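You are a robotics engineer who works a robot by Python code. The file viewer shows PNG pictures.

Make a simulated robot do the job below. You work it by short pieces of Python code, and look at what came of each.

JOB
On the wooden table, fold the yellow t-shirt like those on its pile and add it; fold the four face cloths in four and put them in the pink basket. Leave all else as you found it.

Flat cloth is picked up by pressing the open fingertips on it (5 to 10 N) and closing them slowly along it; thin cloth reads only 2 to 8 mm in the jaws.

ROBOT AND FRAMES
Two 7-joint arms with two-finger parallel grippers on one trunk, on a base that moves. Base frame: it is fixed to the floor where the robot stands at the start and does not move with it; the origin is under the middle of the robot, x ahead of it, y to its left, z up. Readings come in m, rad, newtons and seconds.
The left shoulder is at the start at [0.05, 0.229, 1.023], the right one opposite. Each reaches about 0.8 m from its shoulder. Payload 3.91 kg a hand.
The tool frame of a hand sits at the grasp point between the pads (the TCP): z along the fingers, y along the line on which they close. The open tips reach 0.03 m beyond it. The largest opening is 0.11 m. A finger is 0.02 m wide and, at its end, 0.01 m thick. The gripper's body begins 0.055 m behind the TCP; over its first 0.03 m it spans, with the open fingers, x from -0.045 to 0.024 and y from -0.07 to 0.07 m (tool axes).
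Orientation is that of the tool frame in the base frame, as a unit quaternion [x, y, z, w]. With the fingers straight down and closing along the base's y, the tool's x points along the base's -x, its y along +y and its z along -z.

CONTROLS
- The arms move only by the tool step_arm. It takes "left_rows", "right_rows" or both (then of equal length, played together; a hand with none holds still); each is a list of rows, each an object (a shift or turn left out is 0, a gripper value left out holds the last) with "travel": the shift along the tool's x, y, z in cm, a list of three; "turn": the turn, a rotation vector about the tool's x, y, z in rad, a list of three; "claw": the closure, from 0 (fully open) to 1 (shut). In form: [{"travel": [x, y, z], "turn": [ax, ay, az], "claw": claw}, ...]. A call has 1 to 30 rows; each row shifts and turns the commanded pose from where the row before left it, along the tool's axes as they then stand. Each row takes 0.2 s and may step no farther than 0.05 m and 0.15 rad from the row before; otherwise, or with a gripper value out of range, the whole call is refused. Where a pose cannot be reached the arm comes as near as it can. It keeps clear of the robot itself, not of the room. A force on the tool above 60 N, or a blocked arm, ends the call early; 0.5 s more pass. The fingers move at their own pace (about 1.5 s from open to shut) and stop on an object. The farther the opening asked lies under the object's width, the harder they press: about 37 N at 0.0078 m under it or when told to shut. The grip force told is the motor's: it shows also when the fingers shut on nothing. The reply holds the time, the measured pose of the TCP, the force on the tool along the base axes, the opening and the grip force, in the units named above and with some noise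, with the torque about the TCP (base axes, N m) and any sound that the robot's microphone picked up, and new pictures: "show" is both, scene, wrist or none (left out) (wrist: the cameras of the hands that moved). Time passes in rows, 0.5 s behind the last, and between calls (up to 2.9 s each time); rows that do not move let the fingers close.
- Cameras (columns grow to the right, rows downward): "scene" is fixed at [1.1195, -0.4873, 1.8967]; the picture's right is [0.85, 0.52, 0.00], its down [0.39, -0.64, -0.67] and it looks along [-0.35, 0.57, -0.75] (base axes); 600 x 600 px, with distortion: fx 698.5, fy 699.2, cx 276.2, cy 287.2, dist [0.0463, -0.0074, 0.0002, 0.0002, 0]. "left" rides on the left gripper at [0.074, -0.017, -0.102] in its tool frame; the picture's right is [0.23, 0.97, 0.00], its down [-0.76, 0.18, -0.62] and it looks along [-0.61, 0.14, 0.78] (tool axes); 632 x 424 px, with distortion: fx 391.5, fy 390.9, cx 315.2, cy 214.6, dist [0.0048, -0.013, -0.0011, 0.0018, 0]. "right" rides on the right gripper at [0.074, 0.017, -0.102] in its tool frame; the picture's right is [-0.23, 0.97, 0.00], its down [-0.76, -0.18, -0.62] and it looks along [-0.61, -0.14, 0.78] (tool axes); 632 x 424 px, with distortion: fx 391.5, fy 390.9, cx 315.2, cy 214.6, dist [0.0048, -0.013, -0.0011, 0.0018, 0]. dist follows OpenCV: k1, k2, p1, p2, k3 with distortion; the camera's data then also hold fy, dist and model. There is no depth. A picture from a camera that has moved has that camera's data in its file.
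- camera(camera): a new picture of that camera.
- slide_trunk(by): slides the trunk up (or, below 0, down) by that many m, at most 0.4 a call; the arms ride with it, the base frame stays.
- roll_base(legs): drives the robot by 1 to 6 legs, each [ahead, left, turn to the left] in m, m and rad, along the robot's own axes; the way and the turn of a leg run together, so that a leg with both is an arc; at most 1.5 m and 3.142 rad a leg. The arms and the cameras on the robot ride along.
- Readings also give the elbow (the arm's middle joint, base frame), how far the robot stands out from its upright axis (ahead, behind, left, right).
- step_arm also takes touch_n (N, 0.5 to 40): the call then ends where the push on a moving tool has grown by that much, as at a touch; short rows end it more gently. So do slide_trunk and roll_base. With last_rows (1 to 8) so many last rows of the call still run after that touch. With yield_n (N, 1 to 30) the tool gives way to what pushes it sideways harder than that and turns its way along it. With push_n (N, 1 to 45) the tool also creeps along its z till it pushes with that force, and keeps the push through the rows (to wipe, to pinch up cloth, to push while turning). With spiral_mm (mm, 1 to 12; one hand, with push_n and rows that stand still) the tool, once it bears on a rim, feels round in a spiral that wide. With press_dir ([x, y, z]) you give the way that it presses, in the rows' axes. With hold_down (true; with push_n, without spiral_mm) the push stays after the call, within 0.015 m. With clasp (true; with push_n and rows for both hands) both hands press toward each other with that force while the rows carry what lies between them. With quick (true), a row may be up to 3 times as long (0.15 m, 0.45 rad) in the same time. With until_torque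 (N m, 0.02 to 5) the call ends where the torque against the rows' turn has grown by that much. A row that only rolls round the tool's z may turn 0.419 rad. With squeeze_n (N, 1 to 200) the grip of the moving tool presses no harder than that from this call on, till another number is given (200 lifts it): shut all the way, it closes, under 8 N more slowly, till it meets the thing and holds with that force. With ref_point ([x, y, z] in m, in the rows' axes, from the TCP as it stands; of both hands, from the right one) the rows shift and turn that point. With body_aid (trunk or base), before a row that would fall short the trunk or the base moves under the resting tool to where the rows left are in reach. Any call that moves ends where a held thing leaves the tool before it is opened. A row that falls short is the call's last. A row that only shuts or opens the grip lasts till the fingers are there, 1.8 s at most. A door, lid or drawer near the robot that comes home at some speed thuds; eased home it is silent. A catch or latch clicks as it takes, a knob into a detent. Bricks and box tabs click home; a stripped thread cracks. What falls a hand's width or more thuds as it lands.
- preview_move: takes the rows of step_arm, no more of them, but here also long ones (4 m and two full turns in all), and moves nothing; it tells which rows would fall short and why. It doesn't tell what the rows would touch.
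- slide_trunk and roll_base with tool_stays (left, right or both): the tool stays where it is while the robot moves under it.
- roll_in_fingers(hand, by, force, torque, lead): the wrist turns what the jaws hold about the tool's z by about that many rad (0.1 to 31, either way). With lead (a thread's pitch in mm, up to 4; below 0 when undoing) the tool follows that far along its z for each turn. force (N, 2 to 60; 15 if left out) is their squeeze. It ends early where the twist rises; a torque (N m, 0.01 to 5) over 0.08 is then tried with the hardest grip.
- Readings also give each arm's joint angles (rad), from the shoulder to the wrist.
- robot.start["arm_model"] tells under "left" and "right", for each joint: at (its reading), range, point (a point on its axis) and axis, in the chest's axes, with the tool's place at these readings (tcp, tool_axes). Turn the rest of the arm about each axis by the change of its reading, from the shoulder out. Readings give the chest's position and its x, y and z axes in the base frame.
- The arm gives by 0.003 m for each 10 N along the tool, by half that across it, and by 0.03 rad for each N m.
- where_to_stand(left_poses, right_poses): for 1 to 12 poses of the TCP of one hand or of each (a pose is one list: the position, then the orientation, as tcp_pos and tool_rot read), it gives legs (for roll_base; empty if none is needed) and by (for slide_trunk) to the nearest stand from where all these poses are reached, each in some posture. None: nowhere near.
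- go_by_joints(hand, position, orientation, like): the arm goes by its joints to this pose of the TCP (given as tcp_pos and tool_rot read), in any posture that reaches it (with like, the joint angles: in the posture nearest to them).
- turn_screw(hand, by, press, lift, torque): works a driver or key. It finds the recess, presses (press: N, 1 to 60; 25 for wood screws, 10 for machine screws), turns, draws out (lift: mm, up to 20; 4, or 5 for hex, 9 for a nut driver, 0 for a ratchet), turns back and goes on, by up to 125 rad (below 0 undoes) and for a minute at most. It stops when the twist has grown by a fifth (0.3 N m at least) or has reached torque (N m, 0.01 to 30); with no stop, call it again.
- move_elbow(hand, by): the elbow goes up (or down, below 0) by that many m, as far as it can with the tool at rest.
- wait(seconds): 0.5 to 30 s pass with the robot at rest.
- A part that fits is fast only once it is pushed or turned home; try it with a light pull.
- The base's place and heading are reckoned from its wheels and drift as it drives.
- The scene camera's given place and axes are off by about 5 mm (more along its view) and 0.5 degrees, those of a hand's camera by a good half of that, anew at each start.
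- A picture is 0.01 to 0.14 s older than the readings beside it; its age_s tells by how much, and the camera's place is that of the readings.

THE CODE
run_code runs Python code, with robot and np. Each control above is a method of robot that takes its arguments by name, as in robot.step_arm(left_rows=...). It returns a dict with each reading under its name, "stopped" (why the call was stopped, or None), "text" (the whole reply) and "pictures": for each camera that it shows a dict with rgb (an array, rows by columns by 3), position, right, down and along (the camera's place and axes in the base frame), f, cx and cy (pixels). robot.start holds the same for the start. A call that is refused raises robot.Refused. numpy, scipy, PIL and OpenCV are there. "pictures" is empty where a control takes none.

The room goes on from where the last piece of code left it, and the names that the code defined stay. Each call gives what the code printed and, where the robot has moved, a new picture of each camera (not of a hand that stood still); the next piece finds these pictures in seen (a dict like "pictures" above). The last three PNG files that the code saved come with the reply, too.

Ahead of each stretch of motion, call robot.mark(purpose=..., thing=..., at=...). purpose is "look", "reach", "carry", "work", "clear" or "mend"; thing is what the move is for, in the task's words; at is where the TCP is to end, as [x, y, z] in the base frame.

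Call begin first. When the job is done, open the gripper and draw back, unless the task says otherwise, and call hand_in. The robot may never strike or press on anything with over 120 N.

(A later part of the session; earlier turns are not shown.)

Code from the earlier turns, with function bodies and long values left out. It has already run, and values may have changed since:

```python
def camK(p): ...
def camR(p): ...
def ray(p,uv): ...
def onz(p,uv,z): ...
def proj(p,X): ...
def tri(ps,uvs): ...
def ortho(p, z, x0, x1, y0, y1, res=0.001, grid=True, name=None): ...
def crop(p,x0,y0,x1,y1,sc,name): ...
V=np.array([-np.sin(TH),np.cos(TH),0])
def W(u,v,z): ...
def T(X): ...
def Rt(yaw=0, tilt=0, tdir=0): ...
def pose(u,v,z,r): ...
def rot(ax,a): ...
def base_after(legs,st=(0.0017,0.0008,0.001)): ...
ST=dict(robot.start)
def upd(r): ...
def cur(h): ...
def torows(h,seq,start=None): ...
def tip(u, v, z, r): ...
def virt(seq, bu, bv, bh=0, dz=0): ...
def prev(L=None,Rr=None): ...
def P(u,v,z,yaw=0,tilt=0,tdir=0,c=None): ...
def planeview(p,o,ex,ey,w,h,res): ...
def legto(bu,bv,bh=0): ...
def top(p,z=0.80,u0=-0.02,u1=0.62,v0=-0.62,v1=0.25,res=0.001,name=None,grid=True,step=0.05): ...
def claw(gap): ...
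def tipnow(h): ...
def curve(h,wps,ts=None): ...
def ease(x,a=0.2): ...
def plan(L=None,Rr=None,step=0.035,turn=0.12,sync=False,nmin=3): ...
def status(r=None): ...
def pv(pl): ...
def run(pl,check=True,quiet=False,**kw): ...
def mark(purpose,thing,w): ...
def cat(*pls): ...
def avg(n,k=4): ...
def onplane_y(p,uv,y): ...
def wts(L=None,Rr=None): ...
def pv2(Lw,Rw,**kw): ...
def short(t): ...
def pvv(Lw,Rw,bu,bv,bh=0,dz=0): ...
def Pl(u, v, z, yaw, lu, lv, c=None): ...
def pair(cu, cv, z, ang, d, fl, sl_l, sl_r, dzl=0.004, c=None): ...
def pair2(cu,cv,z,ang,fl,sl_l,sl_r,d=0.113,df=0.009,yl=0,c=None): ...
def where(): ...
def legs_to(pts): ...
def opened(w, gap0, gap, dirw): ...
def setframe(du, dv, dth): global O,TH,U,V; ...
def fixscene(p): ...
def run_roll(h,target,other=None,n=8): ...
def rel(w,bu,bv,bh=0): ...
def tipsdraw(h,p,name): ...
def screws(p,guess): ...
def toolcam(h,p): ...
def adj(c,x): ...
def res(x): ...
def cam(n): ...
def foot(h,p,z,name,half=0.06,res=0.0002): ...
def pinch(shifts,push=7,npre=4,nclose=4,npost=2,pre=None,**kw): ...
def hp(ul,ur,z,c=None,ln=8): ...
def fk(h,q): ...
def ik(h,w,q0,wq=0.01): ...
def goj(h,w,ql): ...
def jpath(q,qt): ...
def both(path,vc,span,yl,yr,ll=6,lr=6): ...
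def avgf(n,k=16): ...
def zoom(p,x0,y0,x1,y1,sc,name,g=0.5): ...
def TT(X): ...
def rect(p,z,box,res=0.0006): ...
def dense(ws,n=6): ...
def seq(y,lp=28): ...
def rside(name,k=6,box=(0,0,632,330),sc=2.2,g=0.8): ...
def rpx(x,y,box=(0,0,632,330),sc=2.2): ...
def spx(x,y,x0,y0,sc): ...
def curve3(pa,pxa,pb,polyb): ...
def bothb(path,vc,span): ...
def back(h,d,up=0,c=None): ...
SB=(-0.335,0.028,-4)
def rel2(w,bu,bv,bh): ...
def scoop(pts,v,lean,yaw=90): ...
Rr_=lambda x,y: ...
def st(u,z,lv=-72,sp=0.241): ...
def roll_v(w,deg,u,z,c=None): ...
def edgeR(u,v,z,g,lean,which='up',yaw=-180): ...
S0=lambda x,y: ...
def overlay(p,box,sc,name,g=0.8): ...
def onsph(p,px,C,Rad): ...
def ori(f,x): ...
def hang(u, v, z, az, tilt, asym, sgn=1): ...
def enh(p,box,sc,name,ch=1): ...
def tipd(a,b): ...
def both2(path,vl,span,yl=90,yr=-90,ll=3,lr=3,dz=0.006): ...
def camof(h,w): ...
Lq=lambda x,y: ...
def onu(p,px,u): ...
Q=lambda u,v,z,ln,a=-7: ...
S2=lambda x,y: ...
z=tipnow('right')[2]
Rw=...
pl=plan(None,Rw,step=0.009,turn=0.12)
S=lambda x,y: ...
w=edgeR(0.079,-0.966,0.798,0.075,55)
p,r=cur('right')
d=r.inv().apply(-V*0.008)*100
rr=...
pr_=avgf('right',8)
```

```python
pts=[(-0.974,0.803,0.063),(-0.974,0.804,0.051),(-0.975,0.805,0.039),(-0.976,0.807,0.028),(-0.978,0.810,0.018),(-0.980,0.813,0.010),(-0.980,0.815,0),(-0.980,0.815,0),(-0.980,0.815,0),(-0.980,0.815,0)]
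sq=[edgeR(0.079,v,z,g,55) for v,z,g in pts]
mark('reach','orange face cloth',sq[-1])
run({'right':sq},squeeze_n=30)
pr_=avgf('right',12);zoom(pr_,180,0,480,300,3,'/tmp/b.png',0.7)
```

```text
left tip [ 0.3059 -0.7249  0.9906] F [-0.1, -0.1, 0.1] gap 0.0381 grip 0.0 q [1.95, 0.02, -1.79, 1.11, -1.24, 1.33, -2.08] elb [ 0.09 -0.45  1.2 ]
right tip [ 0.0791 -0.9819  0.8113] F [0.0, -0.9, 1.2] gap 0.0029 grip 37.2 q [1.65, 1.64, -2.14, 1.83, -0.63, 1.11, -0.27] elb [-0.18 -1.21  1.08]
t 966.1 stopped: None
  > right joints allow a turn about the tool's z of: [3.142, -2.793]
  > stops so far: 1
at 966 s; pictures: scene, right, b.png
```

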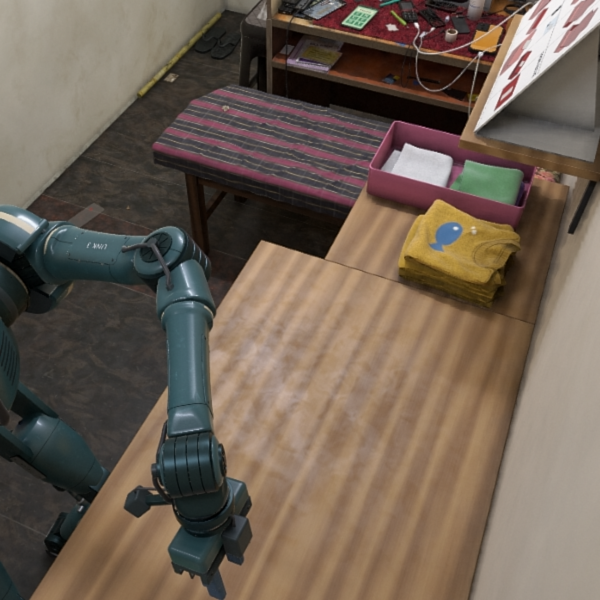

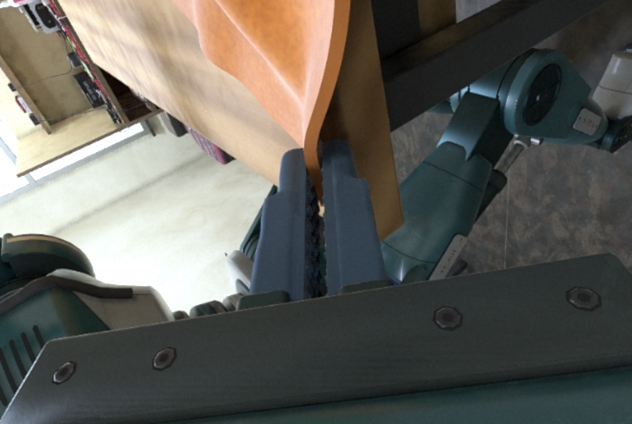

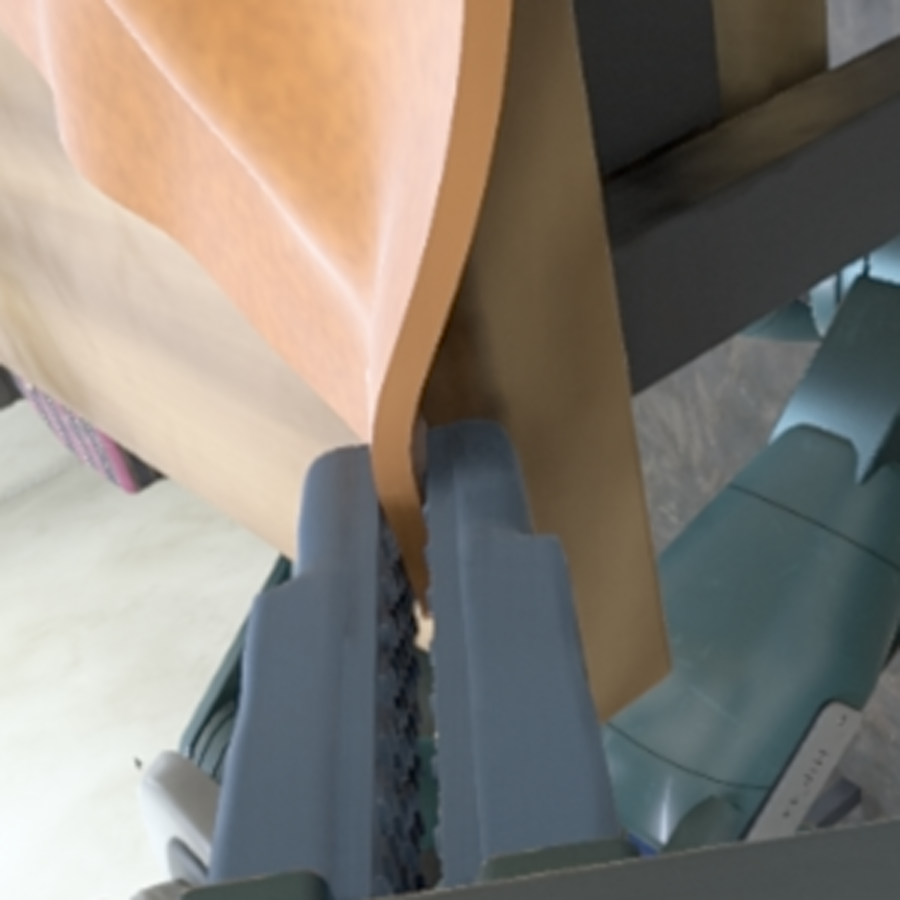

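```python
Rh=Pl(0.12,-0.245,1.225,-75,5,-25);Lh=P(0.12,-0.045,1.01,86,62,266,claw(0.045))
Rw=[Pl(0.09,-0.965,0.88,-175,0,48),Pl(0.14,-0.925,1.0,-148,3,24),Pl(0.195,-0.897,1.12,-112,5,-2),rel2(Rh,*SB)]
Lw=[Pl(0.27,-0.70,0.995,40,2,-30),rel2(Lh,*SB)]
pl=plan(Lw,Rw,step=0.035,turn=0.13);print(len(pl['left']),pv(pl));print(TT(Rw[-1][0]),TT(Lw[-1][0]))
mark('carry','orange face cloth',Rh)
run(pl,quiet=True)
if 0.0015<ST['right_finger_gap']<0.004:
    r=upd(robot.roll_base(legs=legs_to([SB])));status(r);print(where())
```

```text
25 every row is in reach
[ 0.2269 -0.888   1.2521] [ 0.2123 -0.6747  1.0241]
left tip [ 0.1159 -0.0513  1.01  ] F [-0.2, 0.2, 0.2] gap 0.0442 grip 0.0 q [1.71, 0.68, -1.67, 1.78, -0.71, 0.65, -0.88] elb [-0.02  0.41  1.12]
right tip [ 0.1177 -0.2512  1.2252] F [0.5, -1.3, -0.1] gap 0.0027 grip 36.4 q [2.56, 0.38, -2.08, 1.21, -1.16, 2.01, -1.34] elb [-0.13 -0.32  1.33]
t 977.9 stopped: None
  > stops so far: 1
(array([-0.34 ,  0.017]), -2.9)
at 978 s; pictures: scene, right, left
```

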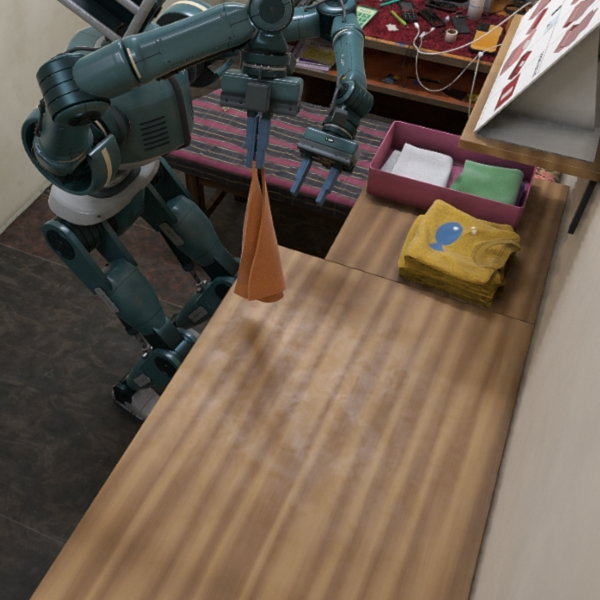

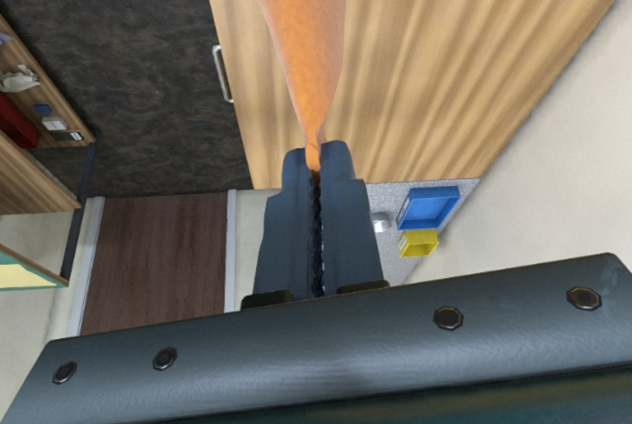

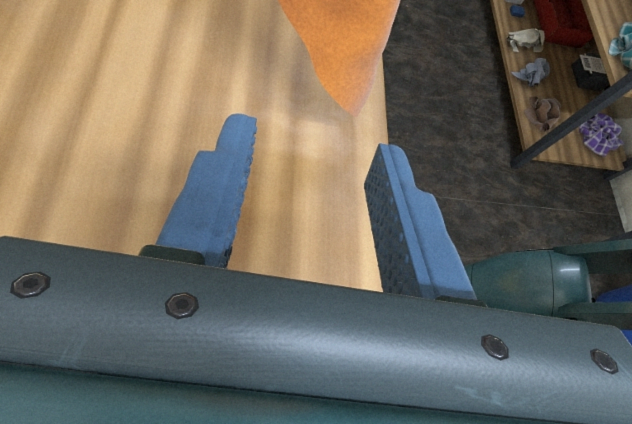

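```python
ps=avgf('scene',6);ps=avgf('scene',20);pL=avgf('left',8);pr_=avgf('right',8)
overlay(ps,(170,100,400,370),4,'/tmp/c.png')
zoom(ps,205,140,325,330,5.5,'/tmp/a.png',0.9)
```

```text
at 982 s; pictures: c.png, a.png
```

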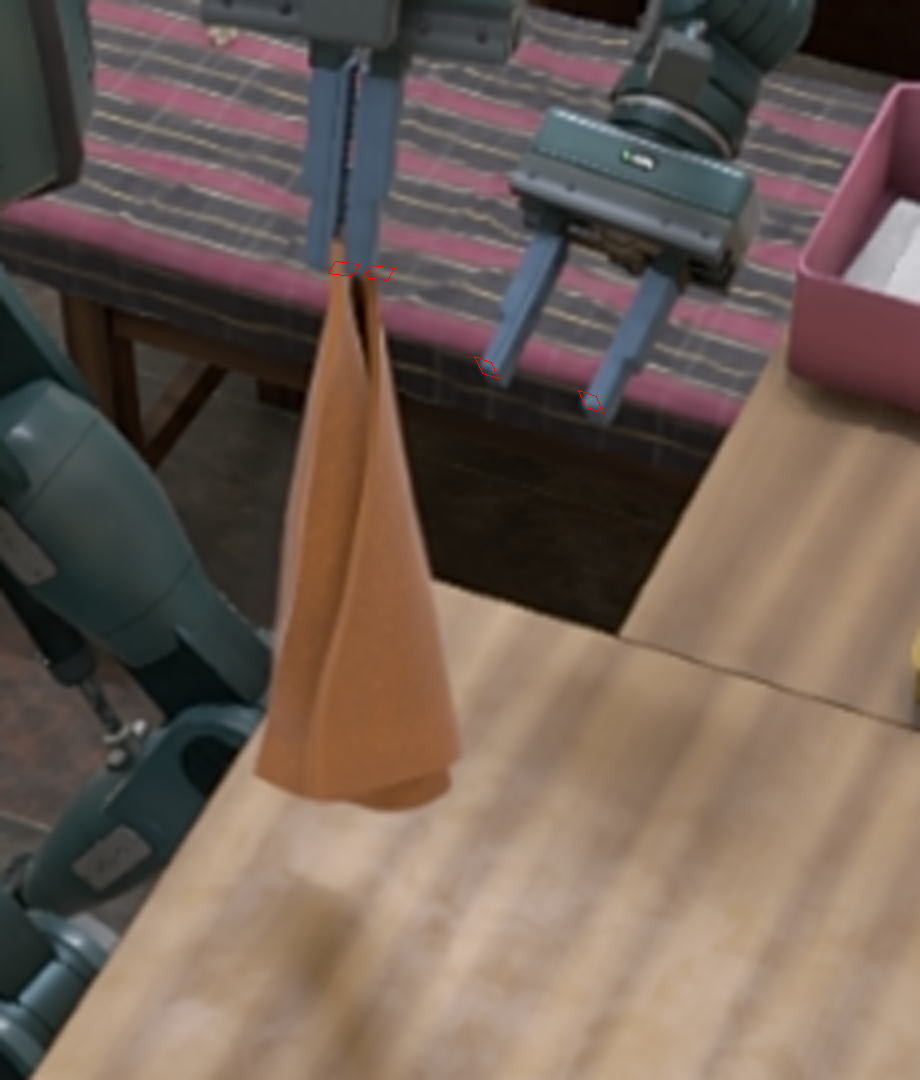

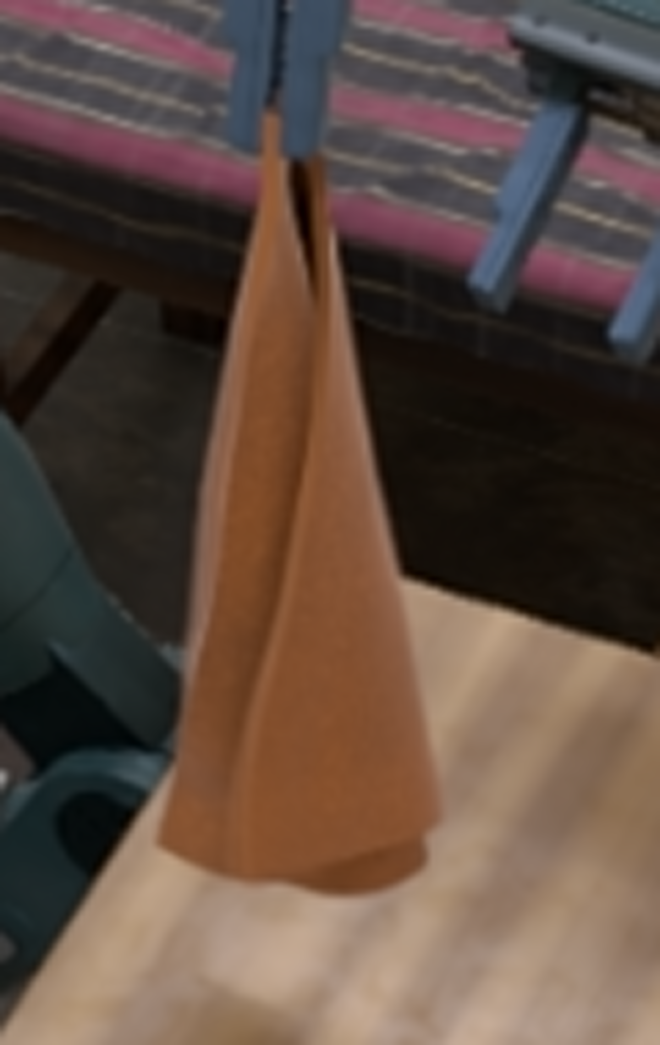

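```python
Rw=[hang(0.135,-0.248,1.225,30,62,0),hang(0.125,-0.24,1.225,80,66,-4),hang(0.105,-0.228,1.225,135,66,-5)]
Lw=[P(0.135,-0.07,1.02,72,62,252,claw(0.04))]
pl=plan(Lw,Rw,turn=0.12);print(len(pl['left']),pv(pl))
mark('work','orange face cloth',Rw[-1])
run(pl)
```

```text
31 every row is in reach
left tip [ 0.1353 -0.0692  1.0193] F [-0.2, 0.3, 0.3] gap 0.0411 grip 0.1 q [1.62, 0.49, -1.54, 1.42, -0.6, 1.03, -1.15] elb [0.01 0.35 1.1 ]
right tip [ 0.106  -0.2277  1.2249] F [-0.3, -1.3, 1.3] gap 0.0026 grip 36.6 q [2.09, 1.16, -1.64, 1.47, -0.26, 1.31, -2.93] elb [-0.19 -0.5   1.16]
t 988.4 stopped: None
  > left joints allow a turn about the tool's z of: [2.094, -4.887]
  > right joints allow a turn about the tool's z of: [6.283, -0.175]
  > stops so far: 1
at 988 s; pictures: scene, right, left
```

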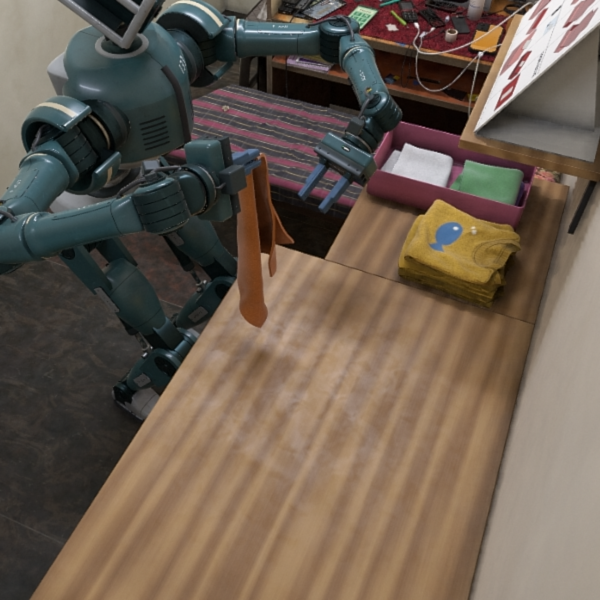

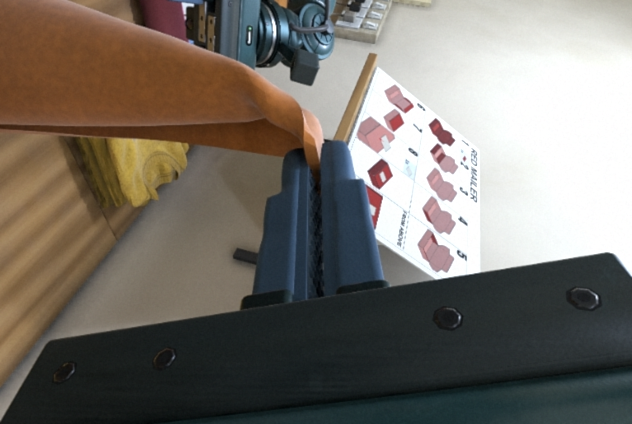

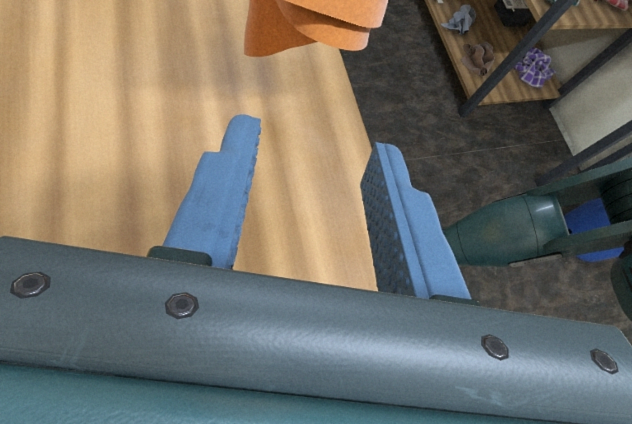

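```python
ps=avgf('scene',6);ps=avgf('scene',20);pr_=avgf('right',6);pL=avgf('left',8)
zoom(ps,190,130,340,330,5,'/tmp/c.png',0.9);zoom(pL,100,0,532,280,2.4,'/tmp/b.png',0.9)
```

```text
at 989 s; pictures: c.png, b.png
```

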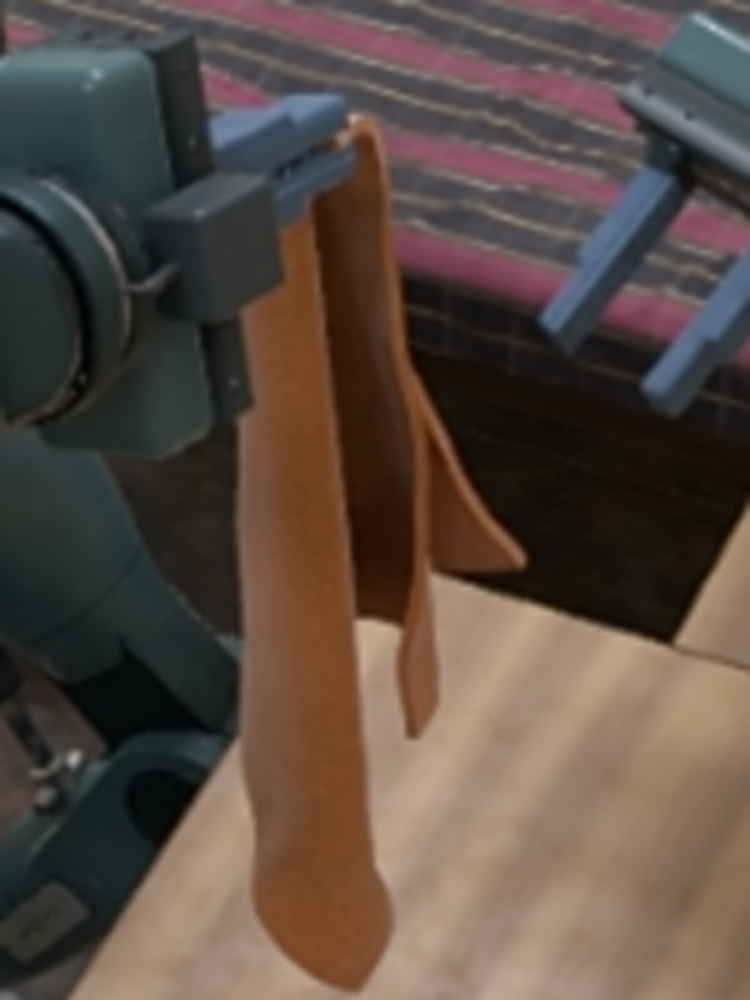

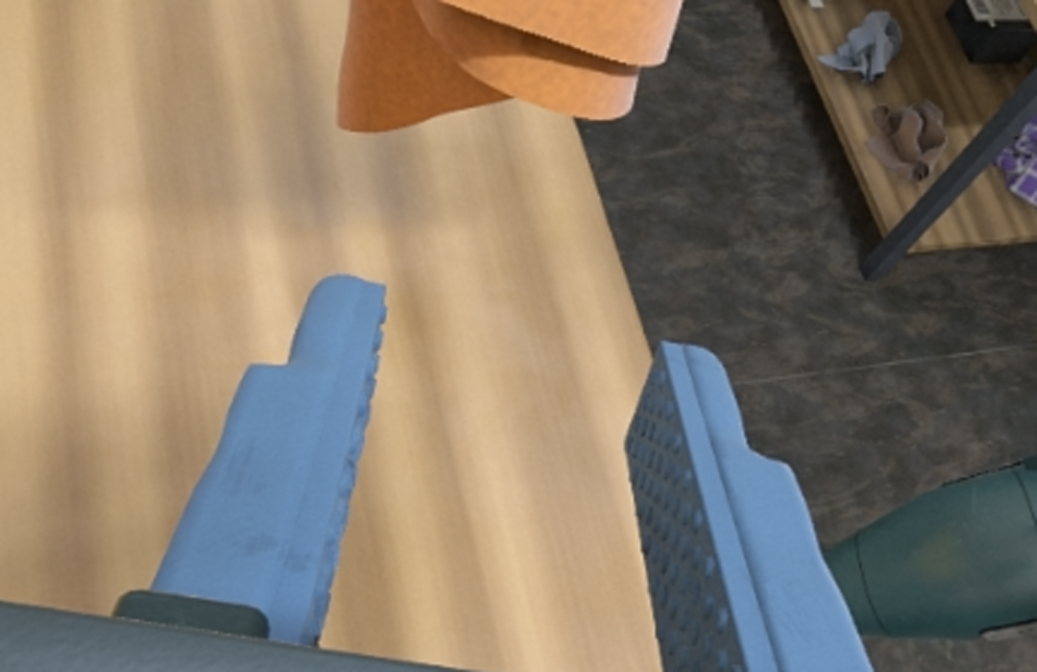

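```python
S=lambda x,y:spx(x,y,190,130,5);Lq=lambda x,y:spx(x,y,100,0,2.4)
tr=cur('right');C=tr[0]+tr[1].apply([0,0,0.03-0.012])
# scene-to-robot offset from the fingertips
print('C',TT(C),(proj(ps,tr[0]+tr[1].apply([0,0,0.03]))[0]-[190,130])*5)
for Rd in(0.225,0.235,0.245):print(Rd,onsph(ps,S(526,567),C,Rd)[1],onsph(ps,S(415,738),C,Rd)[1])
_=curve3(pL,[Lq(*a) for a in[(448,1),(520,28),(600,55),(645,65)]],ps,[S(*a) for a in[(526,568),(480,570),(435,572),(380,570),(330,560)]])
```

```text
C [ 0.1045 -0.2392  1.228 ] [347.09287728 133.80081649]
0.225 [ 0.151  -0.1825  1.0153] [ 0.1457 -0.2692  1.0089]
0.235 [ 0.1476 -0.1741  1.0064] [ 0.1412 -0.259   0.9968]
0.245 [ 0.1444 -0.1659  0.9977] [ 0.1369 -0.2495  0.9854]
[ 0.1243 -0.1765  0.9973] 0.2
[ 0.1061 -0.177   0.9903] 0.2
[ 0.0841 -0.1765  0.9836] 0.2
[ 0.0713 -0.1761  0.9813] 0.1
at 989 s; pictures: none, as the robot has not moved
```

```python
tr=cur('right');t0=tipnow('right');off=np.array([0.147,-0.175,1.006])-t0
def corner(pos,daz):
    a=np.radians(daz);return np.array(pos)+[off[0]*np.cos(a)-off[1]*np.sin(a),off[0]*np.sin(a)+off[1]*np.cos(a),off[2]]
for pos in[(0.07,-0.17,1.22),(0.05,-0.20,1.22),(0.04,-0.14,1.2)]:
  for az in(155,170,185):
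    w=hang(*pos,az,66,-5);t=prev(None,[hang(*((np.array(pos)+t0)/2),(az+135)/2,66,-5),w])
    if 'every' not in t:print(pos,az,'R',short(t)[:120]);continue
    c=corner(pos,az-135);res=[]
    for a in(az-135+5,az-135+20):
        d=np.array([np.cos(np.radians(a)),np.sin(np.radians(a))])
        Lw=[P(c[0]+0.05*d[0],c[1]+0.05*d[1],c[2]+0.035,a,58,a+180),P(c[0]-0.018*d[0],c[1]-0.018*d[1],c[2],a,58,a+180)]
        t=prev(Lw,[w,w]);res.append((a,'ok' if 'every' in t else short(t)[:90]))
    print(pos,az,c.round(3),res)
```

```text
(0.07, -0.17, 1.22) 155 [ 0.091 -0.106  1.001] [(25, 'left : row 1, 2 (row 1: joint 6 at its end (1 is at the shoulder); short by 0.008 m and 0.'), (40, 'ok')]
(0.07, -0.17, 1.22) 170 [ 0.073 -0.103  1.001] [(40, 'ok'), (55, 'ok')]
(0.07, -0.17, 1.22) 185 R right : row 2 (row 2: joint 6, 7 at its end (1 is at the shoulder); short by 0.005 m and 0.07 rad; the last pose is in r
(0.05, -0.2, 1.22) 155 [ 0.071 -0.136  1.001] [(25, 'left : row 1 (row 1: joint 6 at its end (1 is at the shoulder); short by 0.01 m and 0.122 '), (40, 'ok')]
(0.05, -0.2, 1.22) 170 [ 0.053 -0.133  1.001] [(40, 'ok'), (55, 'ok')]
(0.05, -0.2, 1.22) 185 R right : row 2 (row 2: joint 6, 7 at its end (1 is at the shoulder); short by 0.004 m and 0.087 rad; the last pose is in 
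(0.04, -0.14, 1.2) 155 [ 0.061 -0.076  0.981] [(25, 'ok'), (40, 'ok')]
(0.04, -0.14, 1.2) 170 [ 0.043 -0.073  0.981] [(40, 'ok'), (55, 'ok')]
(0.04, -0.14, 1.2) 185 [ 0.026 -0.075  0.981] [(55, 'ok'), (70, 'ok')]
at 989 s; pictures: scene
```

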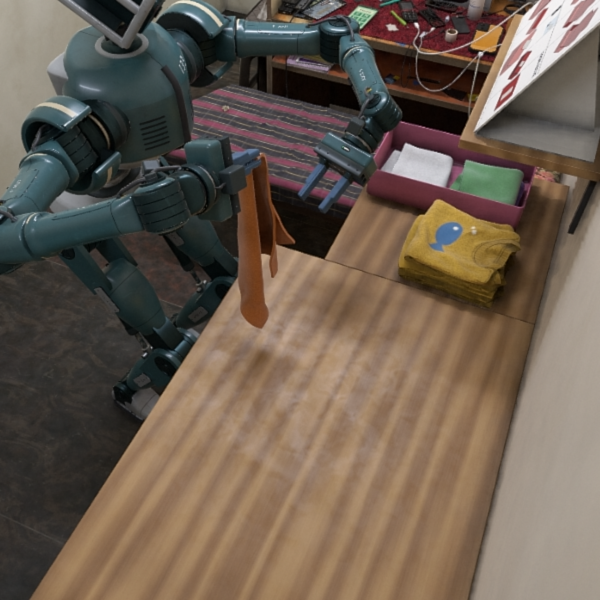

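```python
Rw=[hang(0.088,-0.204,1.222,152,66,-5),hang(0.07,-0.18,1.22,170,66,-5)]
Lw=[P(0.113,-0.072,1.035,45,60,225,claw(0.04))]
pl=plan(Lw,Rw,turn=0.07);print(len(pl['left']),pv(pl))
mark('reach','orange face cloth',Lw[-1])
run(pl)
```

```text
11 every row is in reach
left tip [ 0.1126 -0.0723  1.0361] F [-0.2, 0.1, 0.1] gap 0.0411 grip 0.1 q [1.64, 0.2, -1.48, 0.97, -0.52, 1.6, -1.45] elb [0.03 0.27 1.11]
right tip [ 0.0694 -0.1799  1.2205] F [-0.2, -0.9, 0.6] gap 0.0026 grip 36.3 q [1.75, 0.8, -1.21, 1.19, -0.24, 1.82, -3.01] elb [-0.09 -0.44  1.14]
t 991.5 stopped: None
  > left joints allow a turn about the tool's z of: [1.745, -4.887]
  > right joints allow a turn about the tool's z of: [6.283, 0.0]
  > stops so far: 1
at 992 s; pictures: scene, right, left
```

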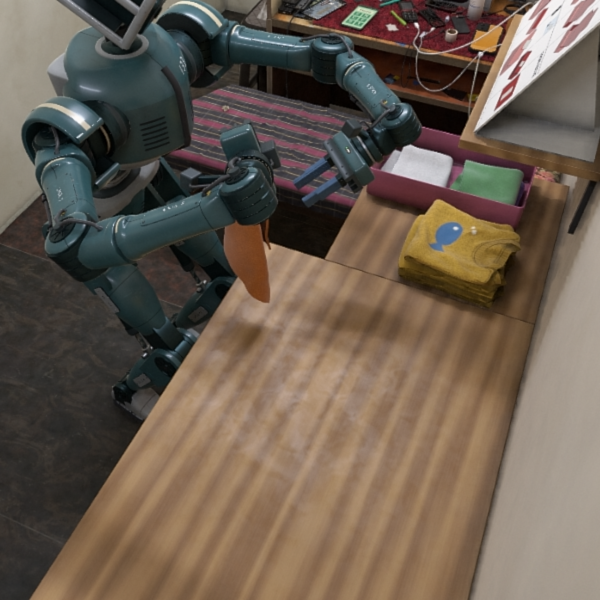

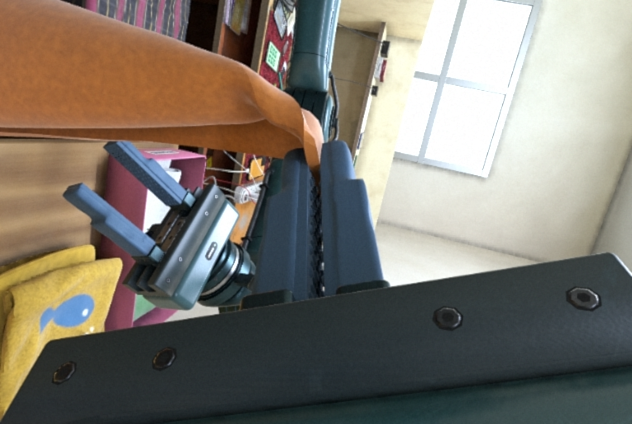

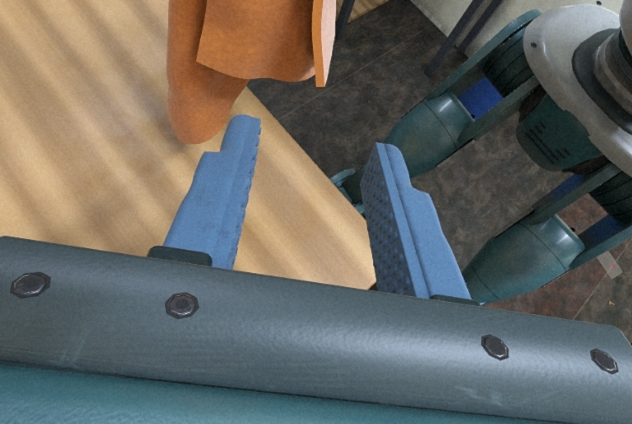

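```python
ps=avgf('scene',6);ps=avgf('scene',20);pL=avgf('left',8)
overlay(ps,(190,110,350,320),4.5,'/tmp/c.png',0.9);zoom(pL,180,0,480,220,3.3,'/tmp/b.png',0.9)
```

```text
at 993 s; pictures: c.png, b.png
```

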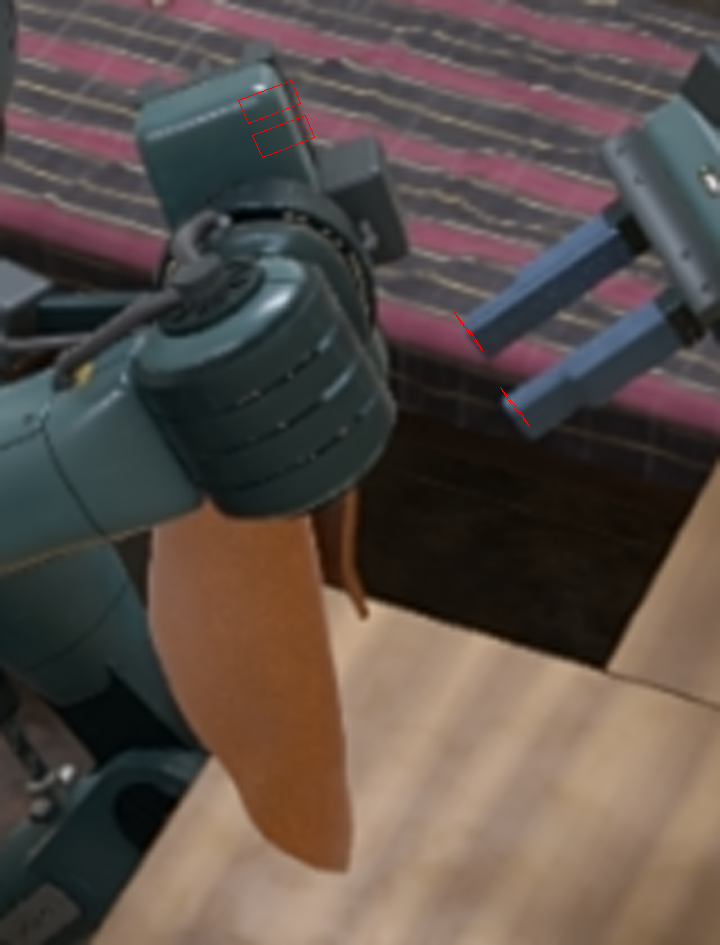

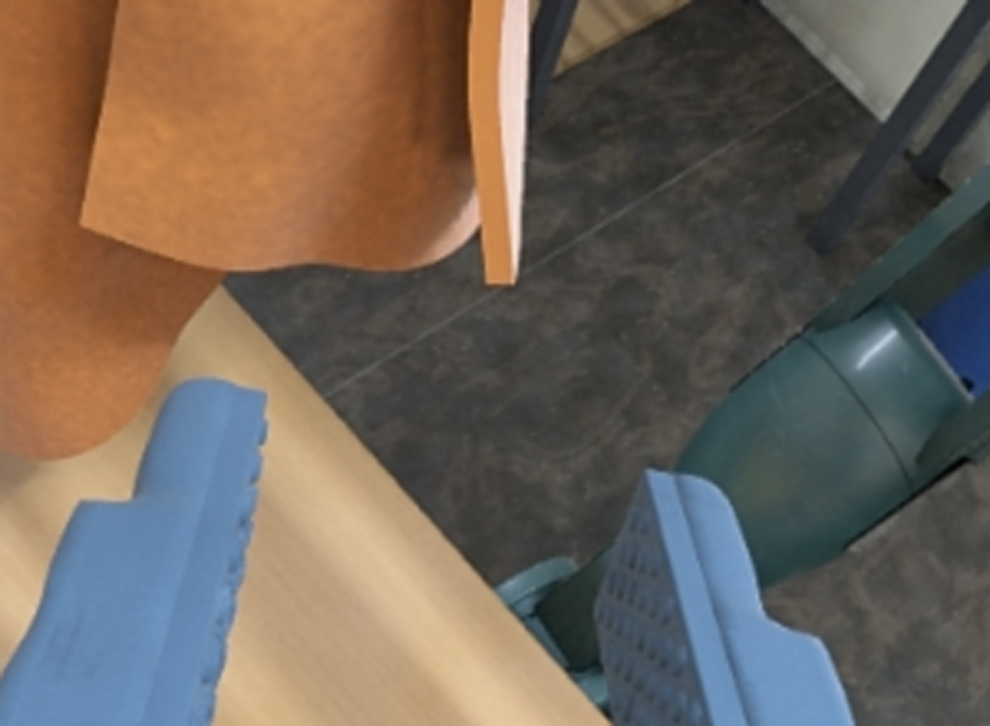

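```python
pA=pL;Lq=lambda x,y:spx(x,y,180,0,3.3)
d=ray(pL,Lq(500,284))[0];o=np.array(pL['position']);X0=o+d*0.20/(d@np.array(pL['along']))
p,r=cur('left');tp=p+r.apply([0,0,0.03]);loc=r.inv().apply(X0-tp);print(TT(X0),loc.round(4))
t=T(tp+r.apply([loc[0]+0.010,loc[1],loc[2]-0.026]))
w=P(*t,45,62,225,claw(0.036))
mark('reach','orange face cloth',w)
run(plan([w],None,step=0.015))
pL=avgf('left',4);pL=avgf('left',8);zoom(pL,180,0,480,220,3.3,'/tmp/b.png',0.9)
```

```text
[ 0.0654 -0.1082  1.0075] [0.0043 0.0077 0.0653]
left tip [ 0.0776 -0.0955  1.0284] F [0.1, 0.2, 0.3] gap 0.035 grip 0.2 q [1.61, 0.23, -1.47, 1.15, -0.53, 1.46, -1.38] elb [0.03 0.28 1.1 ]
right tip [ 0.0695 -0.1799  1.2204] F [0.0, -1.0, 0.6] gap 0.0026 grip 35.9 q [1.75, 0.8, -1.21, 1.19, -0.24, 1.82, -3.01] elb [-0.09 -0.44  1.14]
t 994.5 stopped: None
  > left joints allow a turn about the tool's z of: [1.745, -4.887]
  > stops so far: 1
at 995 s; pictures: scene, left, b.png
```

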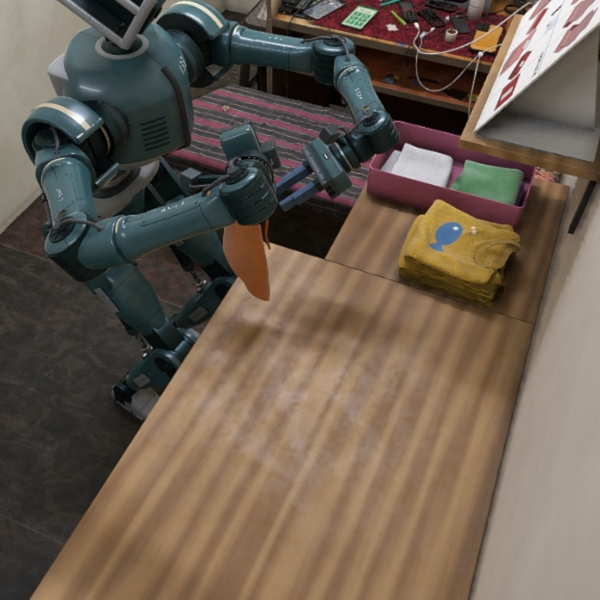

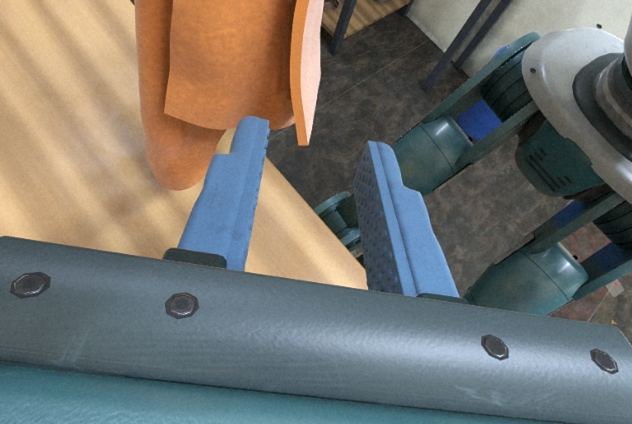

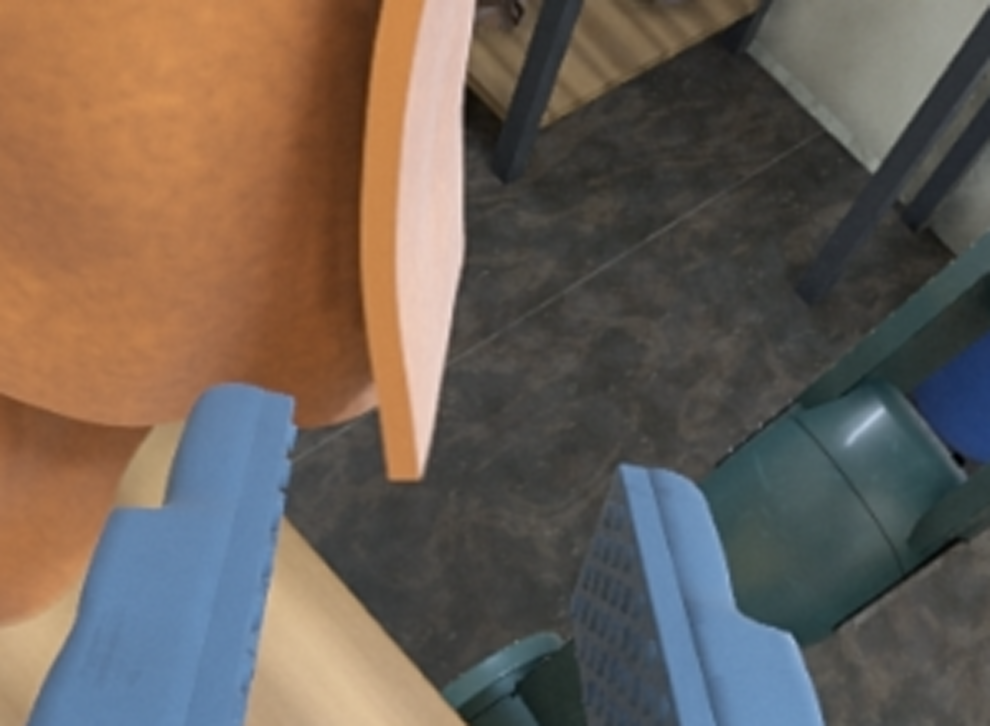

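```python
p,r=cur('left');tp=p+r.apply([0,0,0.03])
for k,(a,b) in {'corner':((500,284),(404,480)),'O4':((80,225),((165-180)*3.3,114*3.3))}.items():
    X,e=tri([pA,pL],[Lq(*a),Lq(*b)]);print(k,TT(X),r.inv().apply(X-tp).round(4),e)
    if k=='corner':Xc=X
print('depth by width',0.0045*391/(33/3.3),(Xc-np.array(pL['position']))@np.array(pL['along']))
```

```text
corner [ 0.0719 -0.1051  1.0159] [-0.0059 -0.0027  0.0155] [array([-2. , -1.2]), array([2.3, 1.3])]
O4 [ 0.1014 -0.1735  0.976 ] [-0.0281 -0.072   0.0584] [array([-2. , -2.2]), array([2.3, 2.3])]
depth by width 0.17595 0.16608198743718292
at 995 s; pictures: none, as the robot has not moved
```

```python
t=T(tp+r.apply([0.003,0.0,0.039]))
w=P(*t,43,64,223,claw(0.028))
mark('reach','orange face cloth',w)
run(plan([w],None,step=0.015),quiet=True)
pL=avgf('left',4);zoom(pL,200,60,440,280,4,'/tmp/a.png',1.0)
p,r=cur('left')
run({'left':[(p,r,claw(0.014)),(p,r,1.0),(p,r,1.0),(p,r,1.0),(p,r,1.0)]},check=False,squeeze_n=30)
pL=avgf('left',4);zoom(pL,200,60,440,280,4,'/tmp/b.png',1.0)
```

```text
left tip [ 0.0533 -0.1211  1.0123] F [-0.1, 0.1, 0.4] gap 0.0027 grip 36.4 q [1.57, 0.2, -1.49, 1.2, -0.51, 1.39, -1.4] elb [0.03 0.26 1.09]
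right tip [ 0.0695 -0.1799  1.2205] F [0.0, -0.8, 0.9] gap 0.0026 grip 36.3 q [1.75, 0.8, -1.21, 1.19, -0.24, 1.82, -3.01] elb [-0.09 -0.44  1.14]
t 998.0 stopped: None
  > left joints allow a turn about the tool's z of: [1.745, -5.061]
  > stops so far: 1
at 998 s; pictures: scene, left, a.png, b.png
```

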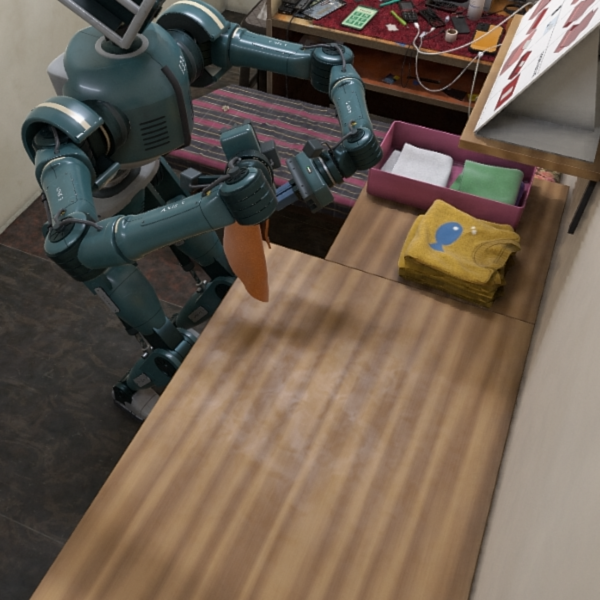

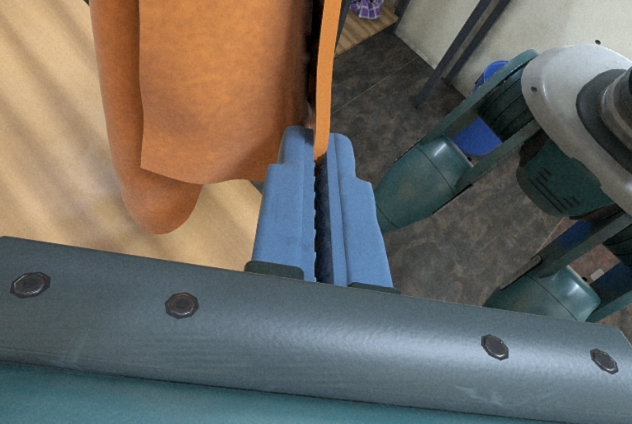

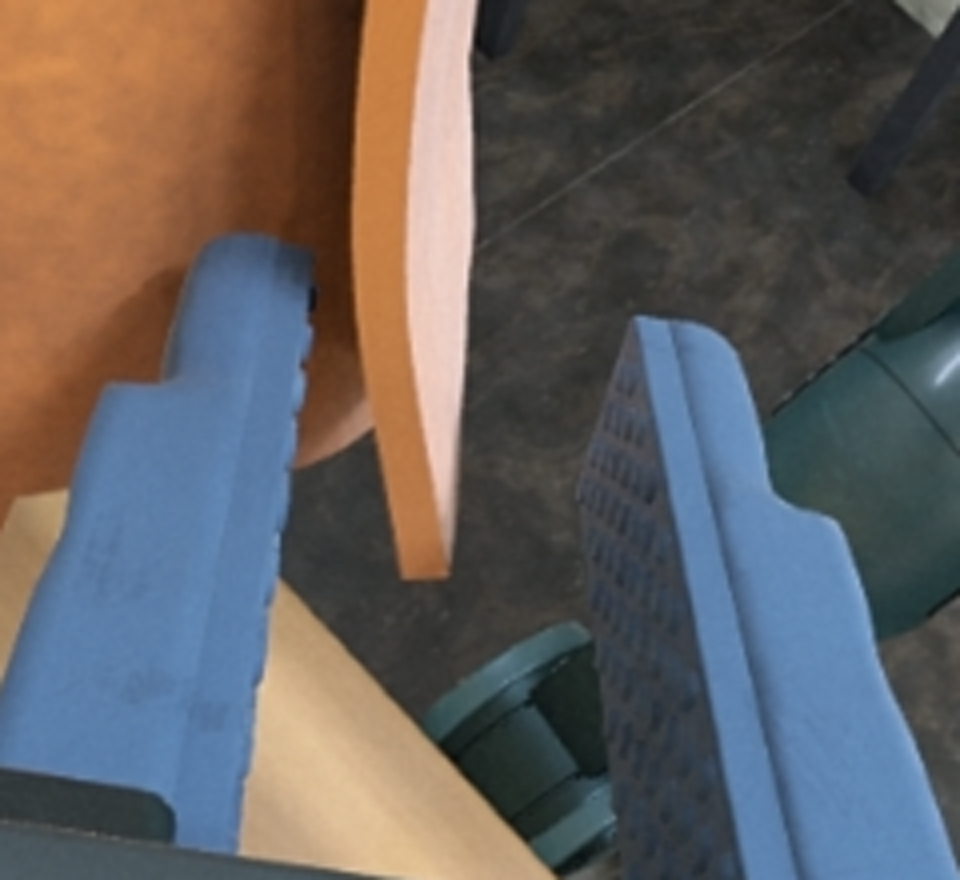

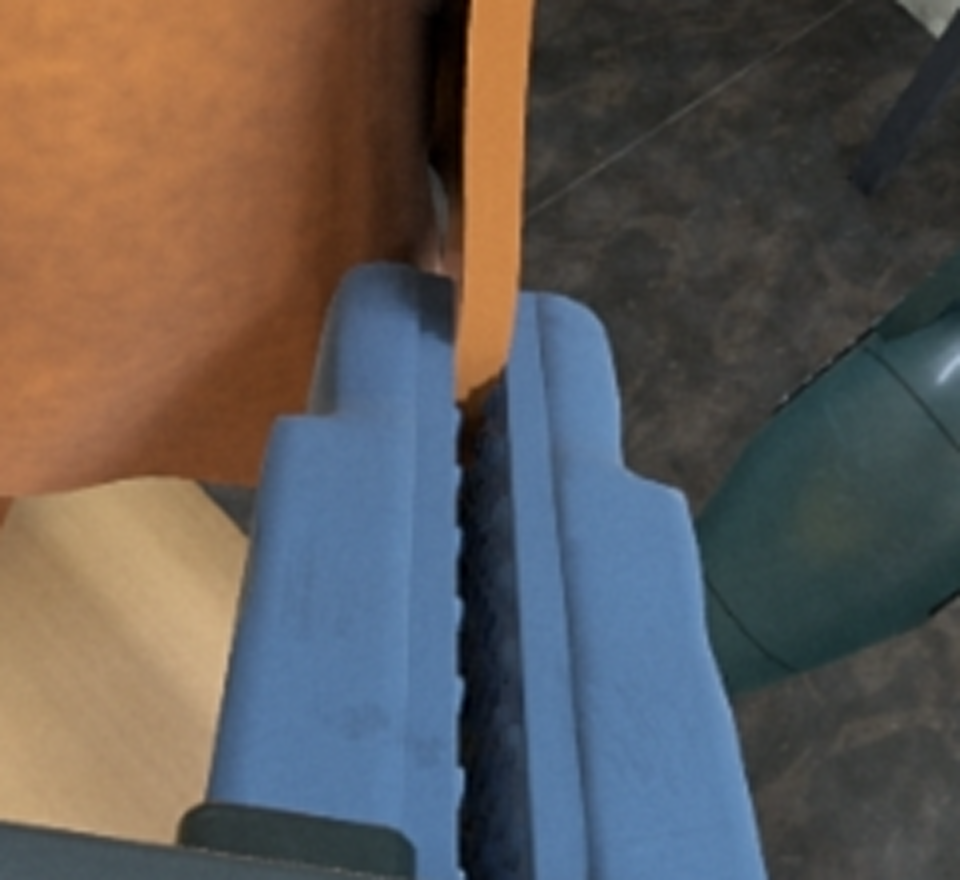

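```python
Lw=[P(0.055,-0.105,1.018,54,58,236),P(0.055,-0.085,1.035,68,45,252),Pl(0.045,-0.06,1.075,84,4,-24),Pl(0.02,-0.05,1.112,90,8,-4)]
Rw=[hang(0.068,-0.20,1.21,125,60,0),hang(0.065,-0.228,1.195,80,48,12),hang(0.05,-0.262,1.16,40,28,30),Pl(0.02,-0.282,1.11,-90,8,4)]
pl=plan(Lw,Rw,step=0.025,turn=0.13,sync=True);print(len(pl['left']),pv(pl));print([tipd(a,b) for a,b in zip(pl['left'],pl['right'])])
print(min(round(float(np.linalg.norm((a[0]+a[1].apply([0.074,-0.017,-0.102]))-(b[0]+b[1].apply([0.074,0.017,-0.102])))),3) for a,b in zip(pl['left'],pl['right'])))
if 'every' in pv(pl) and max(tipd(a,b) for a,b in zip(pl['left'],pl['right']))<0.235:
    mark('work','orange face cloth',Lw[-1]);run(pl)
```

```text
27 every row is in reach
[0.217, 0.217, 0.217, 0.217, 0.216, 0.216, 0.215, 0.215, 0.215, 0.214, 0.214, 0.214, 0.215, 0.215, 0.215, 0.216, 0.217, 0.219, 0.22, 0.221, 0.223, 0.226, 0.228, 0.23, 0.231, 0.232, 0.232]
0.103
left tip [ 0.02   -0.0494  1.112 ] F [0.1, -0.1, -0.3] gap 0.0026 grip 36.8 q [2.49, 0.15, -1.82, 1.61, -0.78, 1.41, -0.2] elb [-0.09  0.26  1.33]
right tip [ 0.0191 -0.2815  1.1103] F [0.0, -0.5, 0.4] gap 0.0026 grip 36.2 q [2.21, 1.11, -1.51, 1.92, -1.11, 1.9, -0.7] elb [-0.19 -0.49  1.18]
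t 1003.7 stopped: None
  > left joints allow a turn about the tool's z of: [2.967, -3.665]
  > right joints allow a turn about the tool's z of: [3.84, -2.269]
  > stops so far: 1
at 1004 s; pictures: scene, right, left
```

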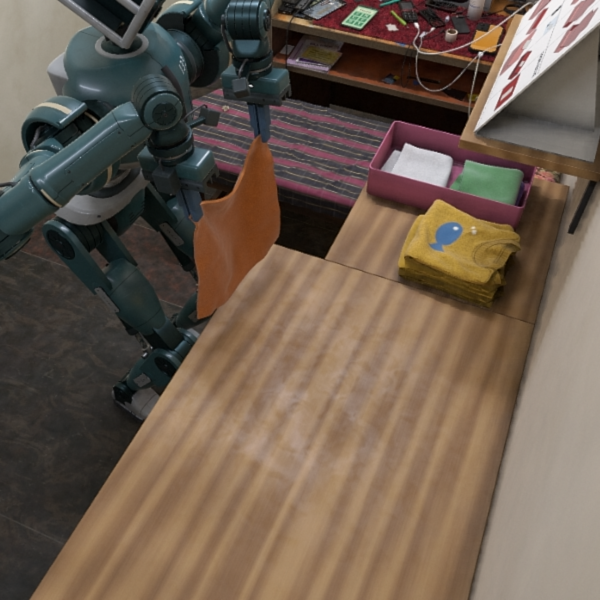

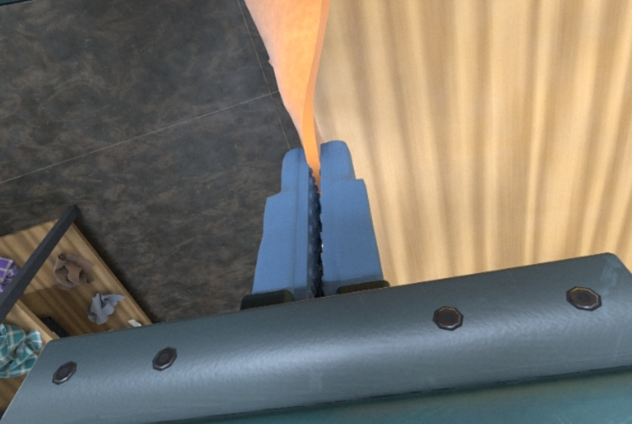

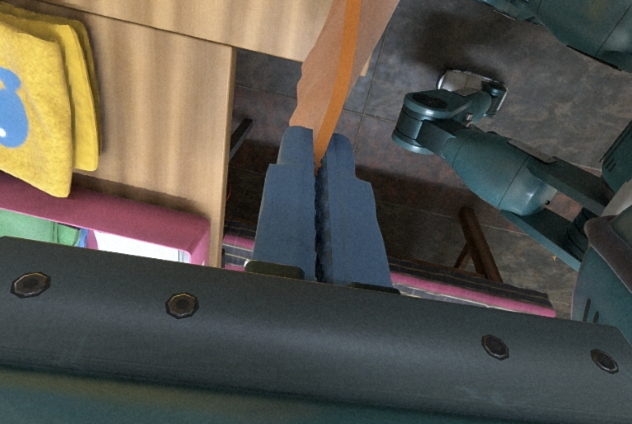

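```python
ps=avgf('scene',6);ps=avgf('scene',12)
zoom(ps,150,100,350,340,4,'/tmp/c.png',0.8)
```

```text
at 1006 s; pictures: c.png
```

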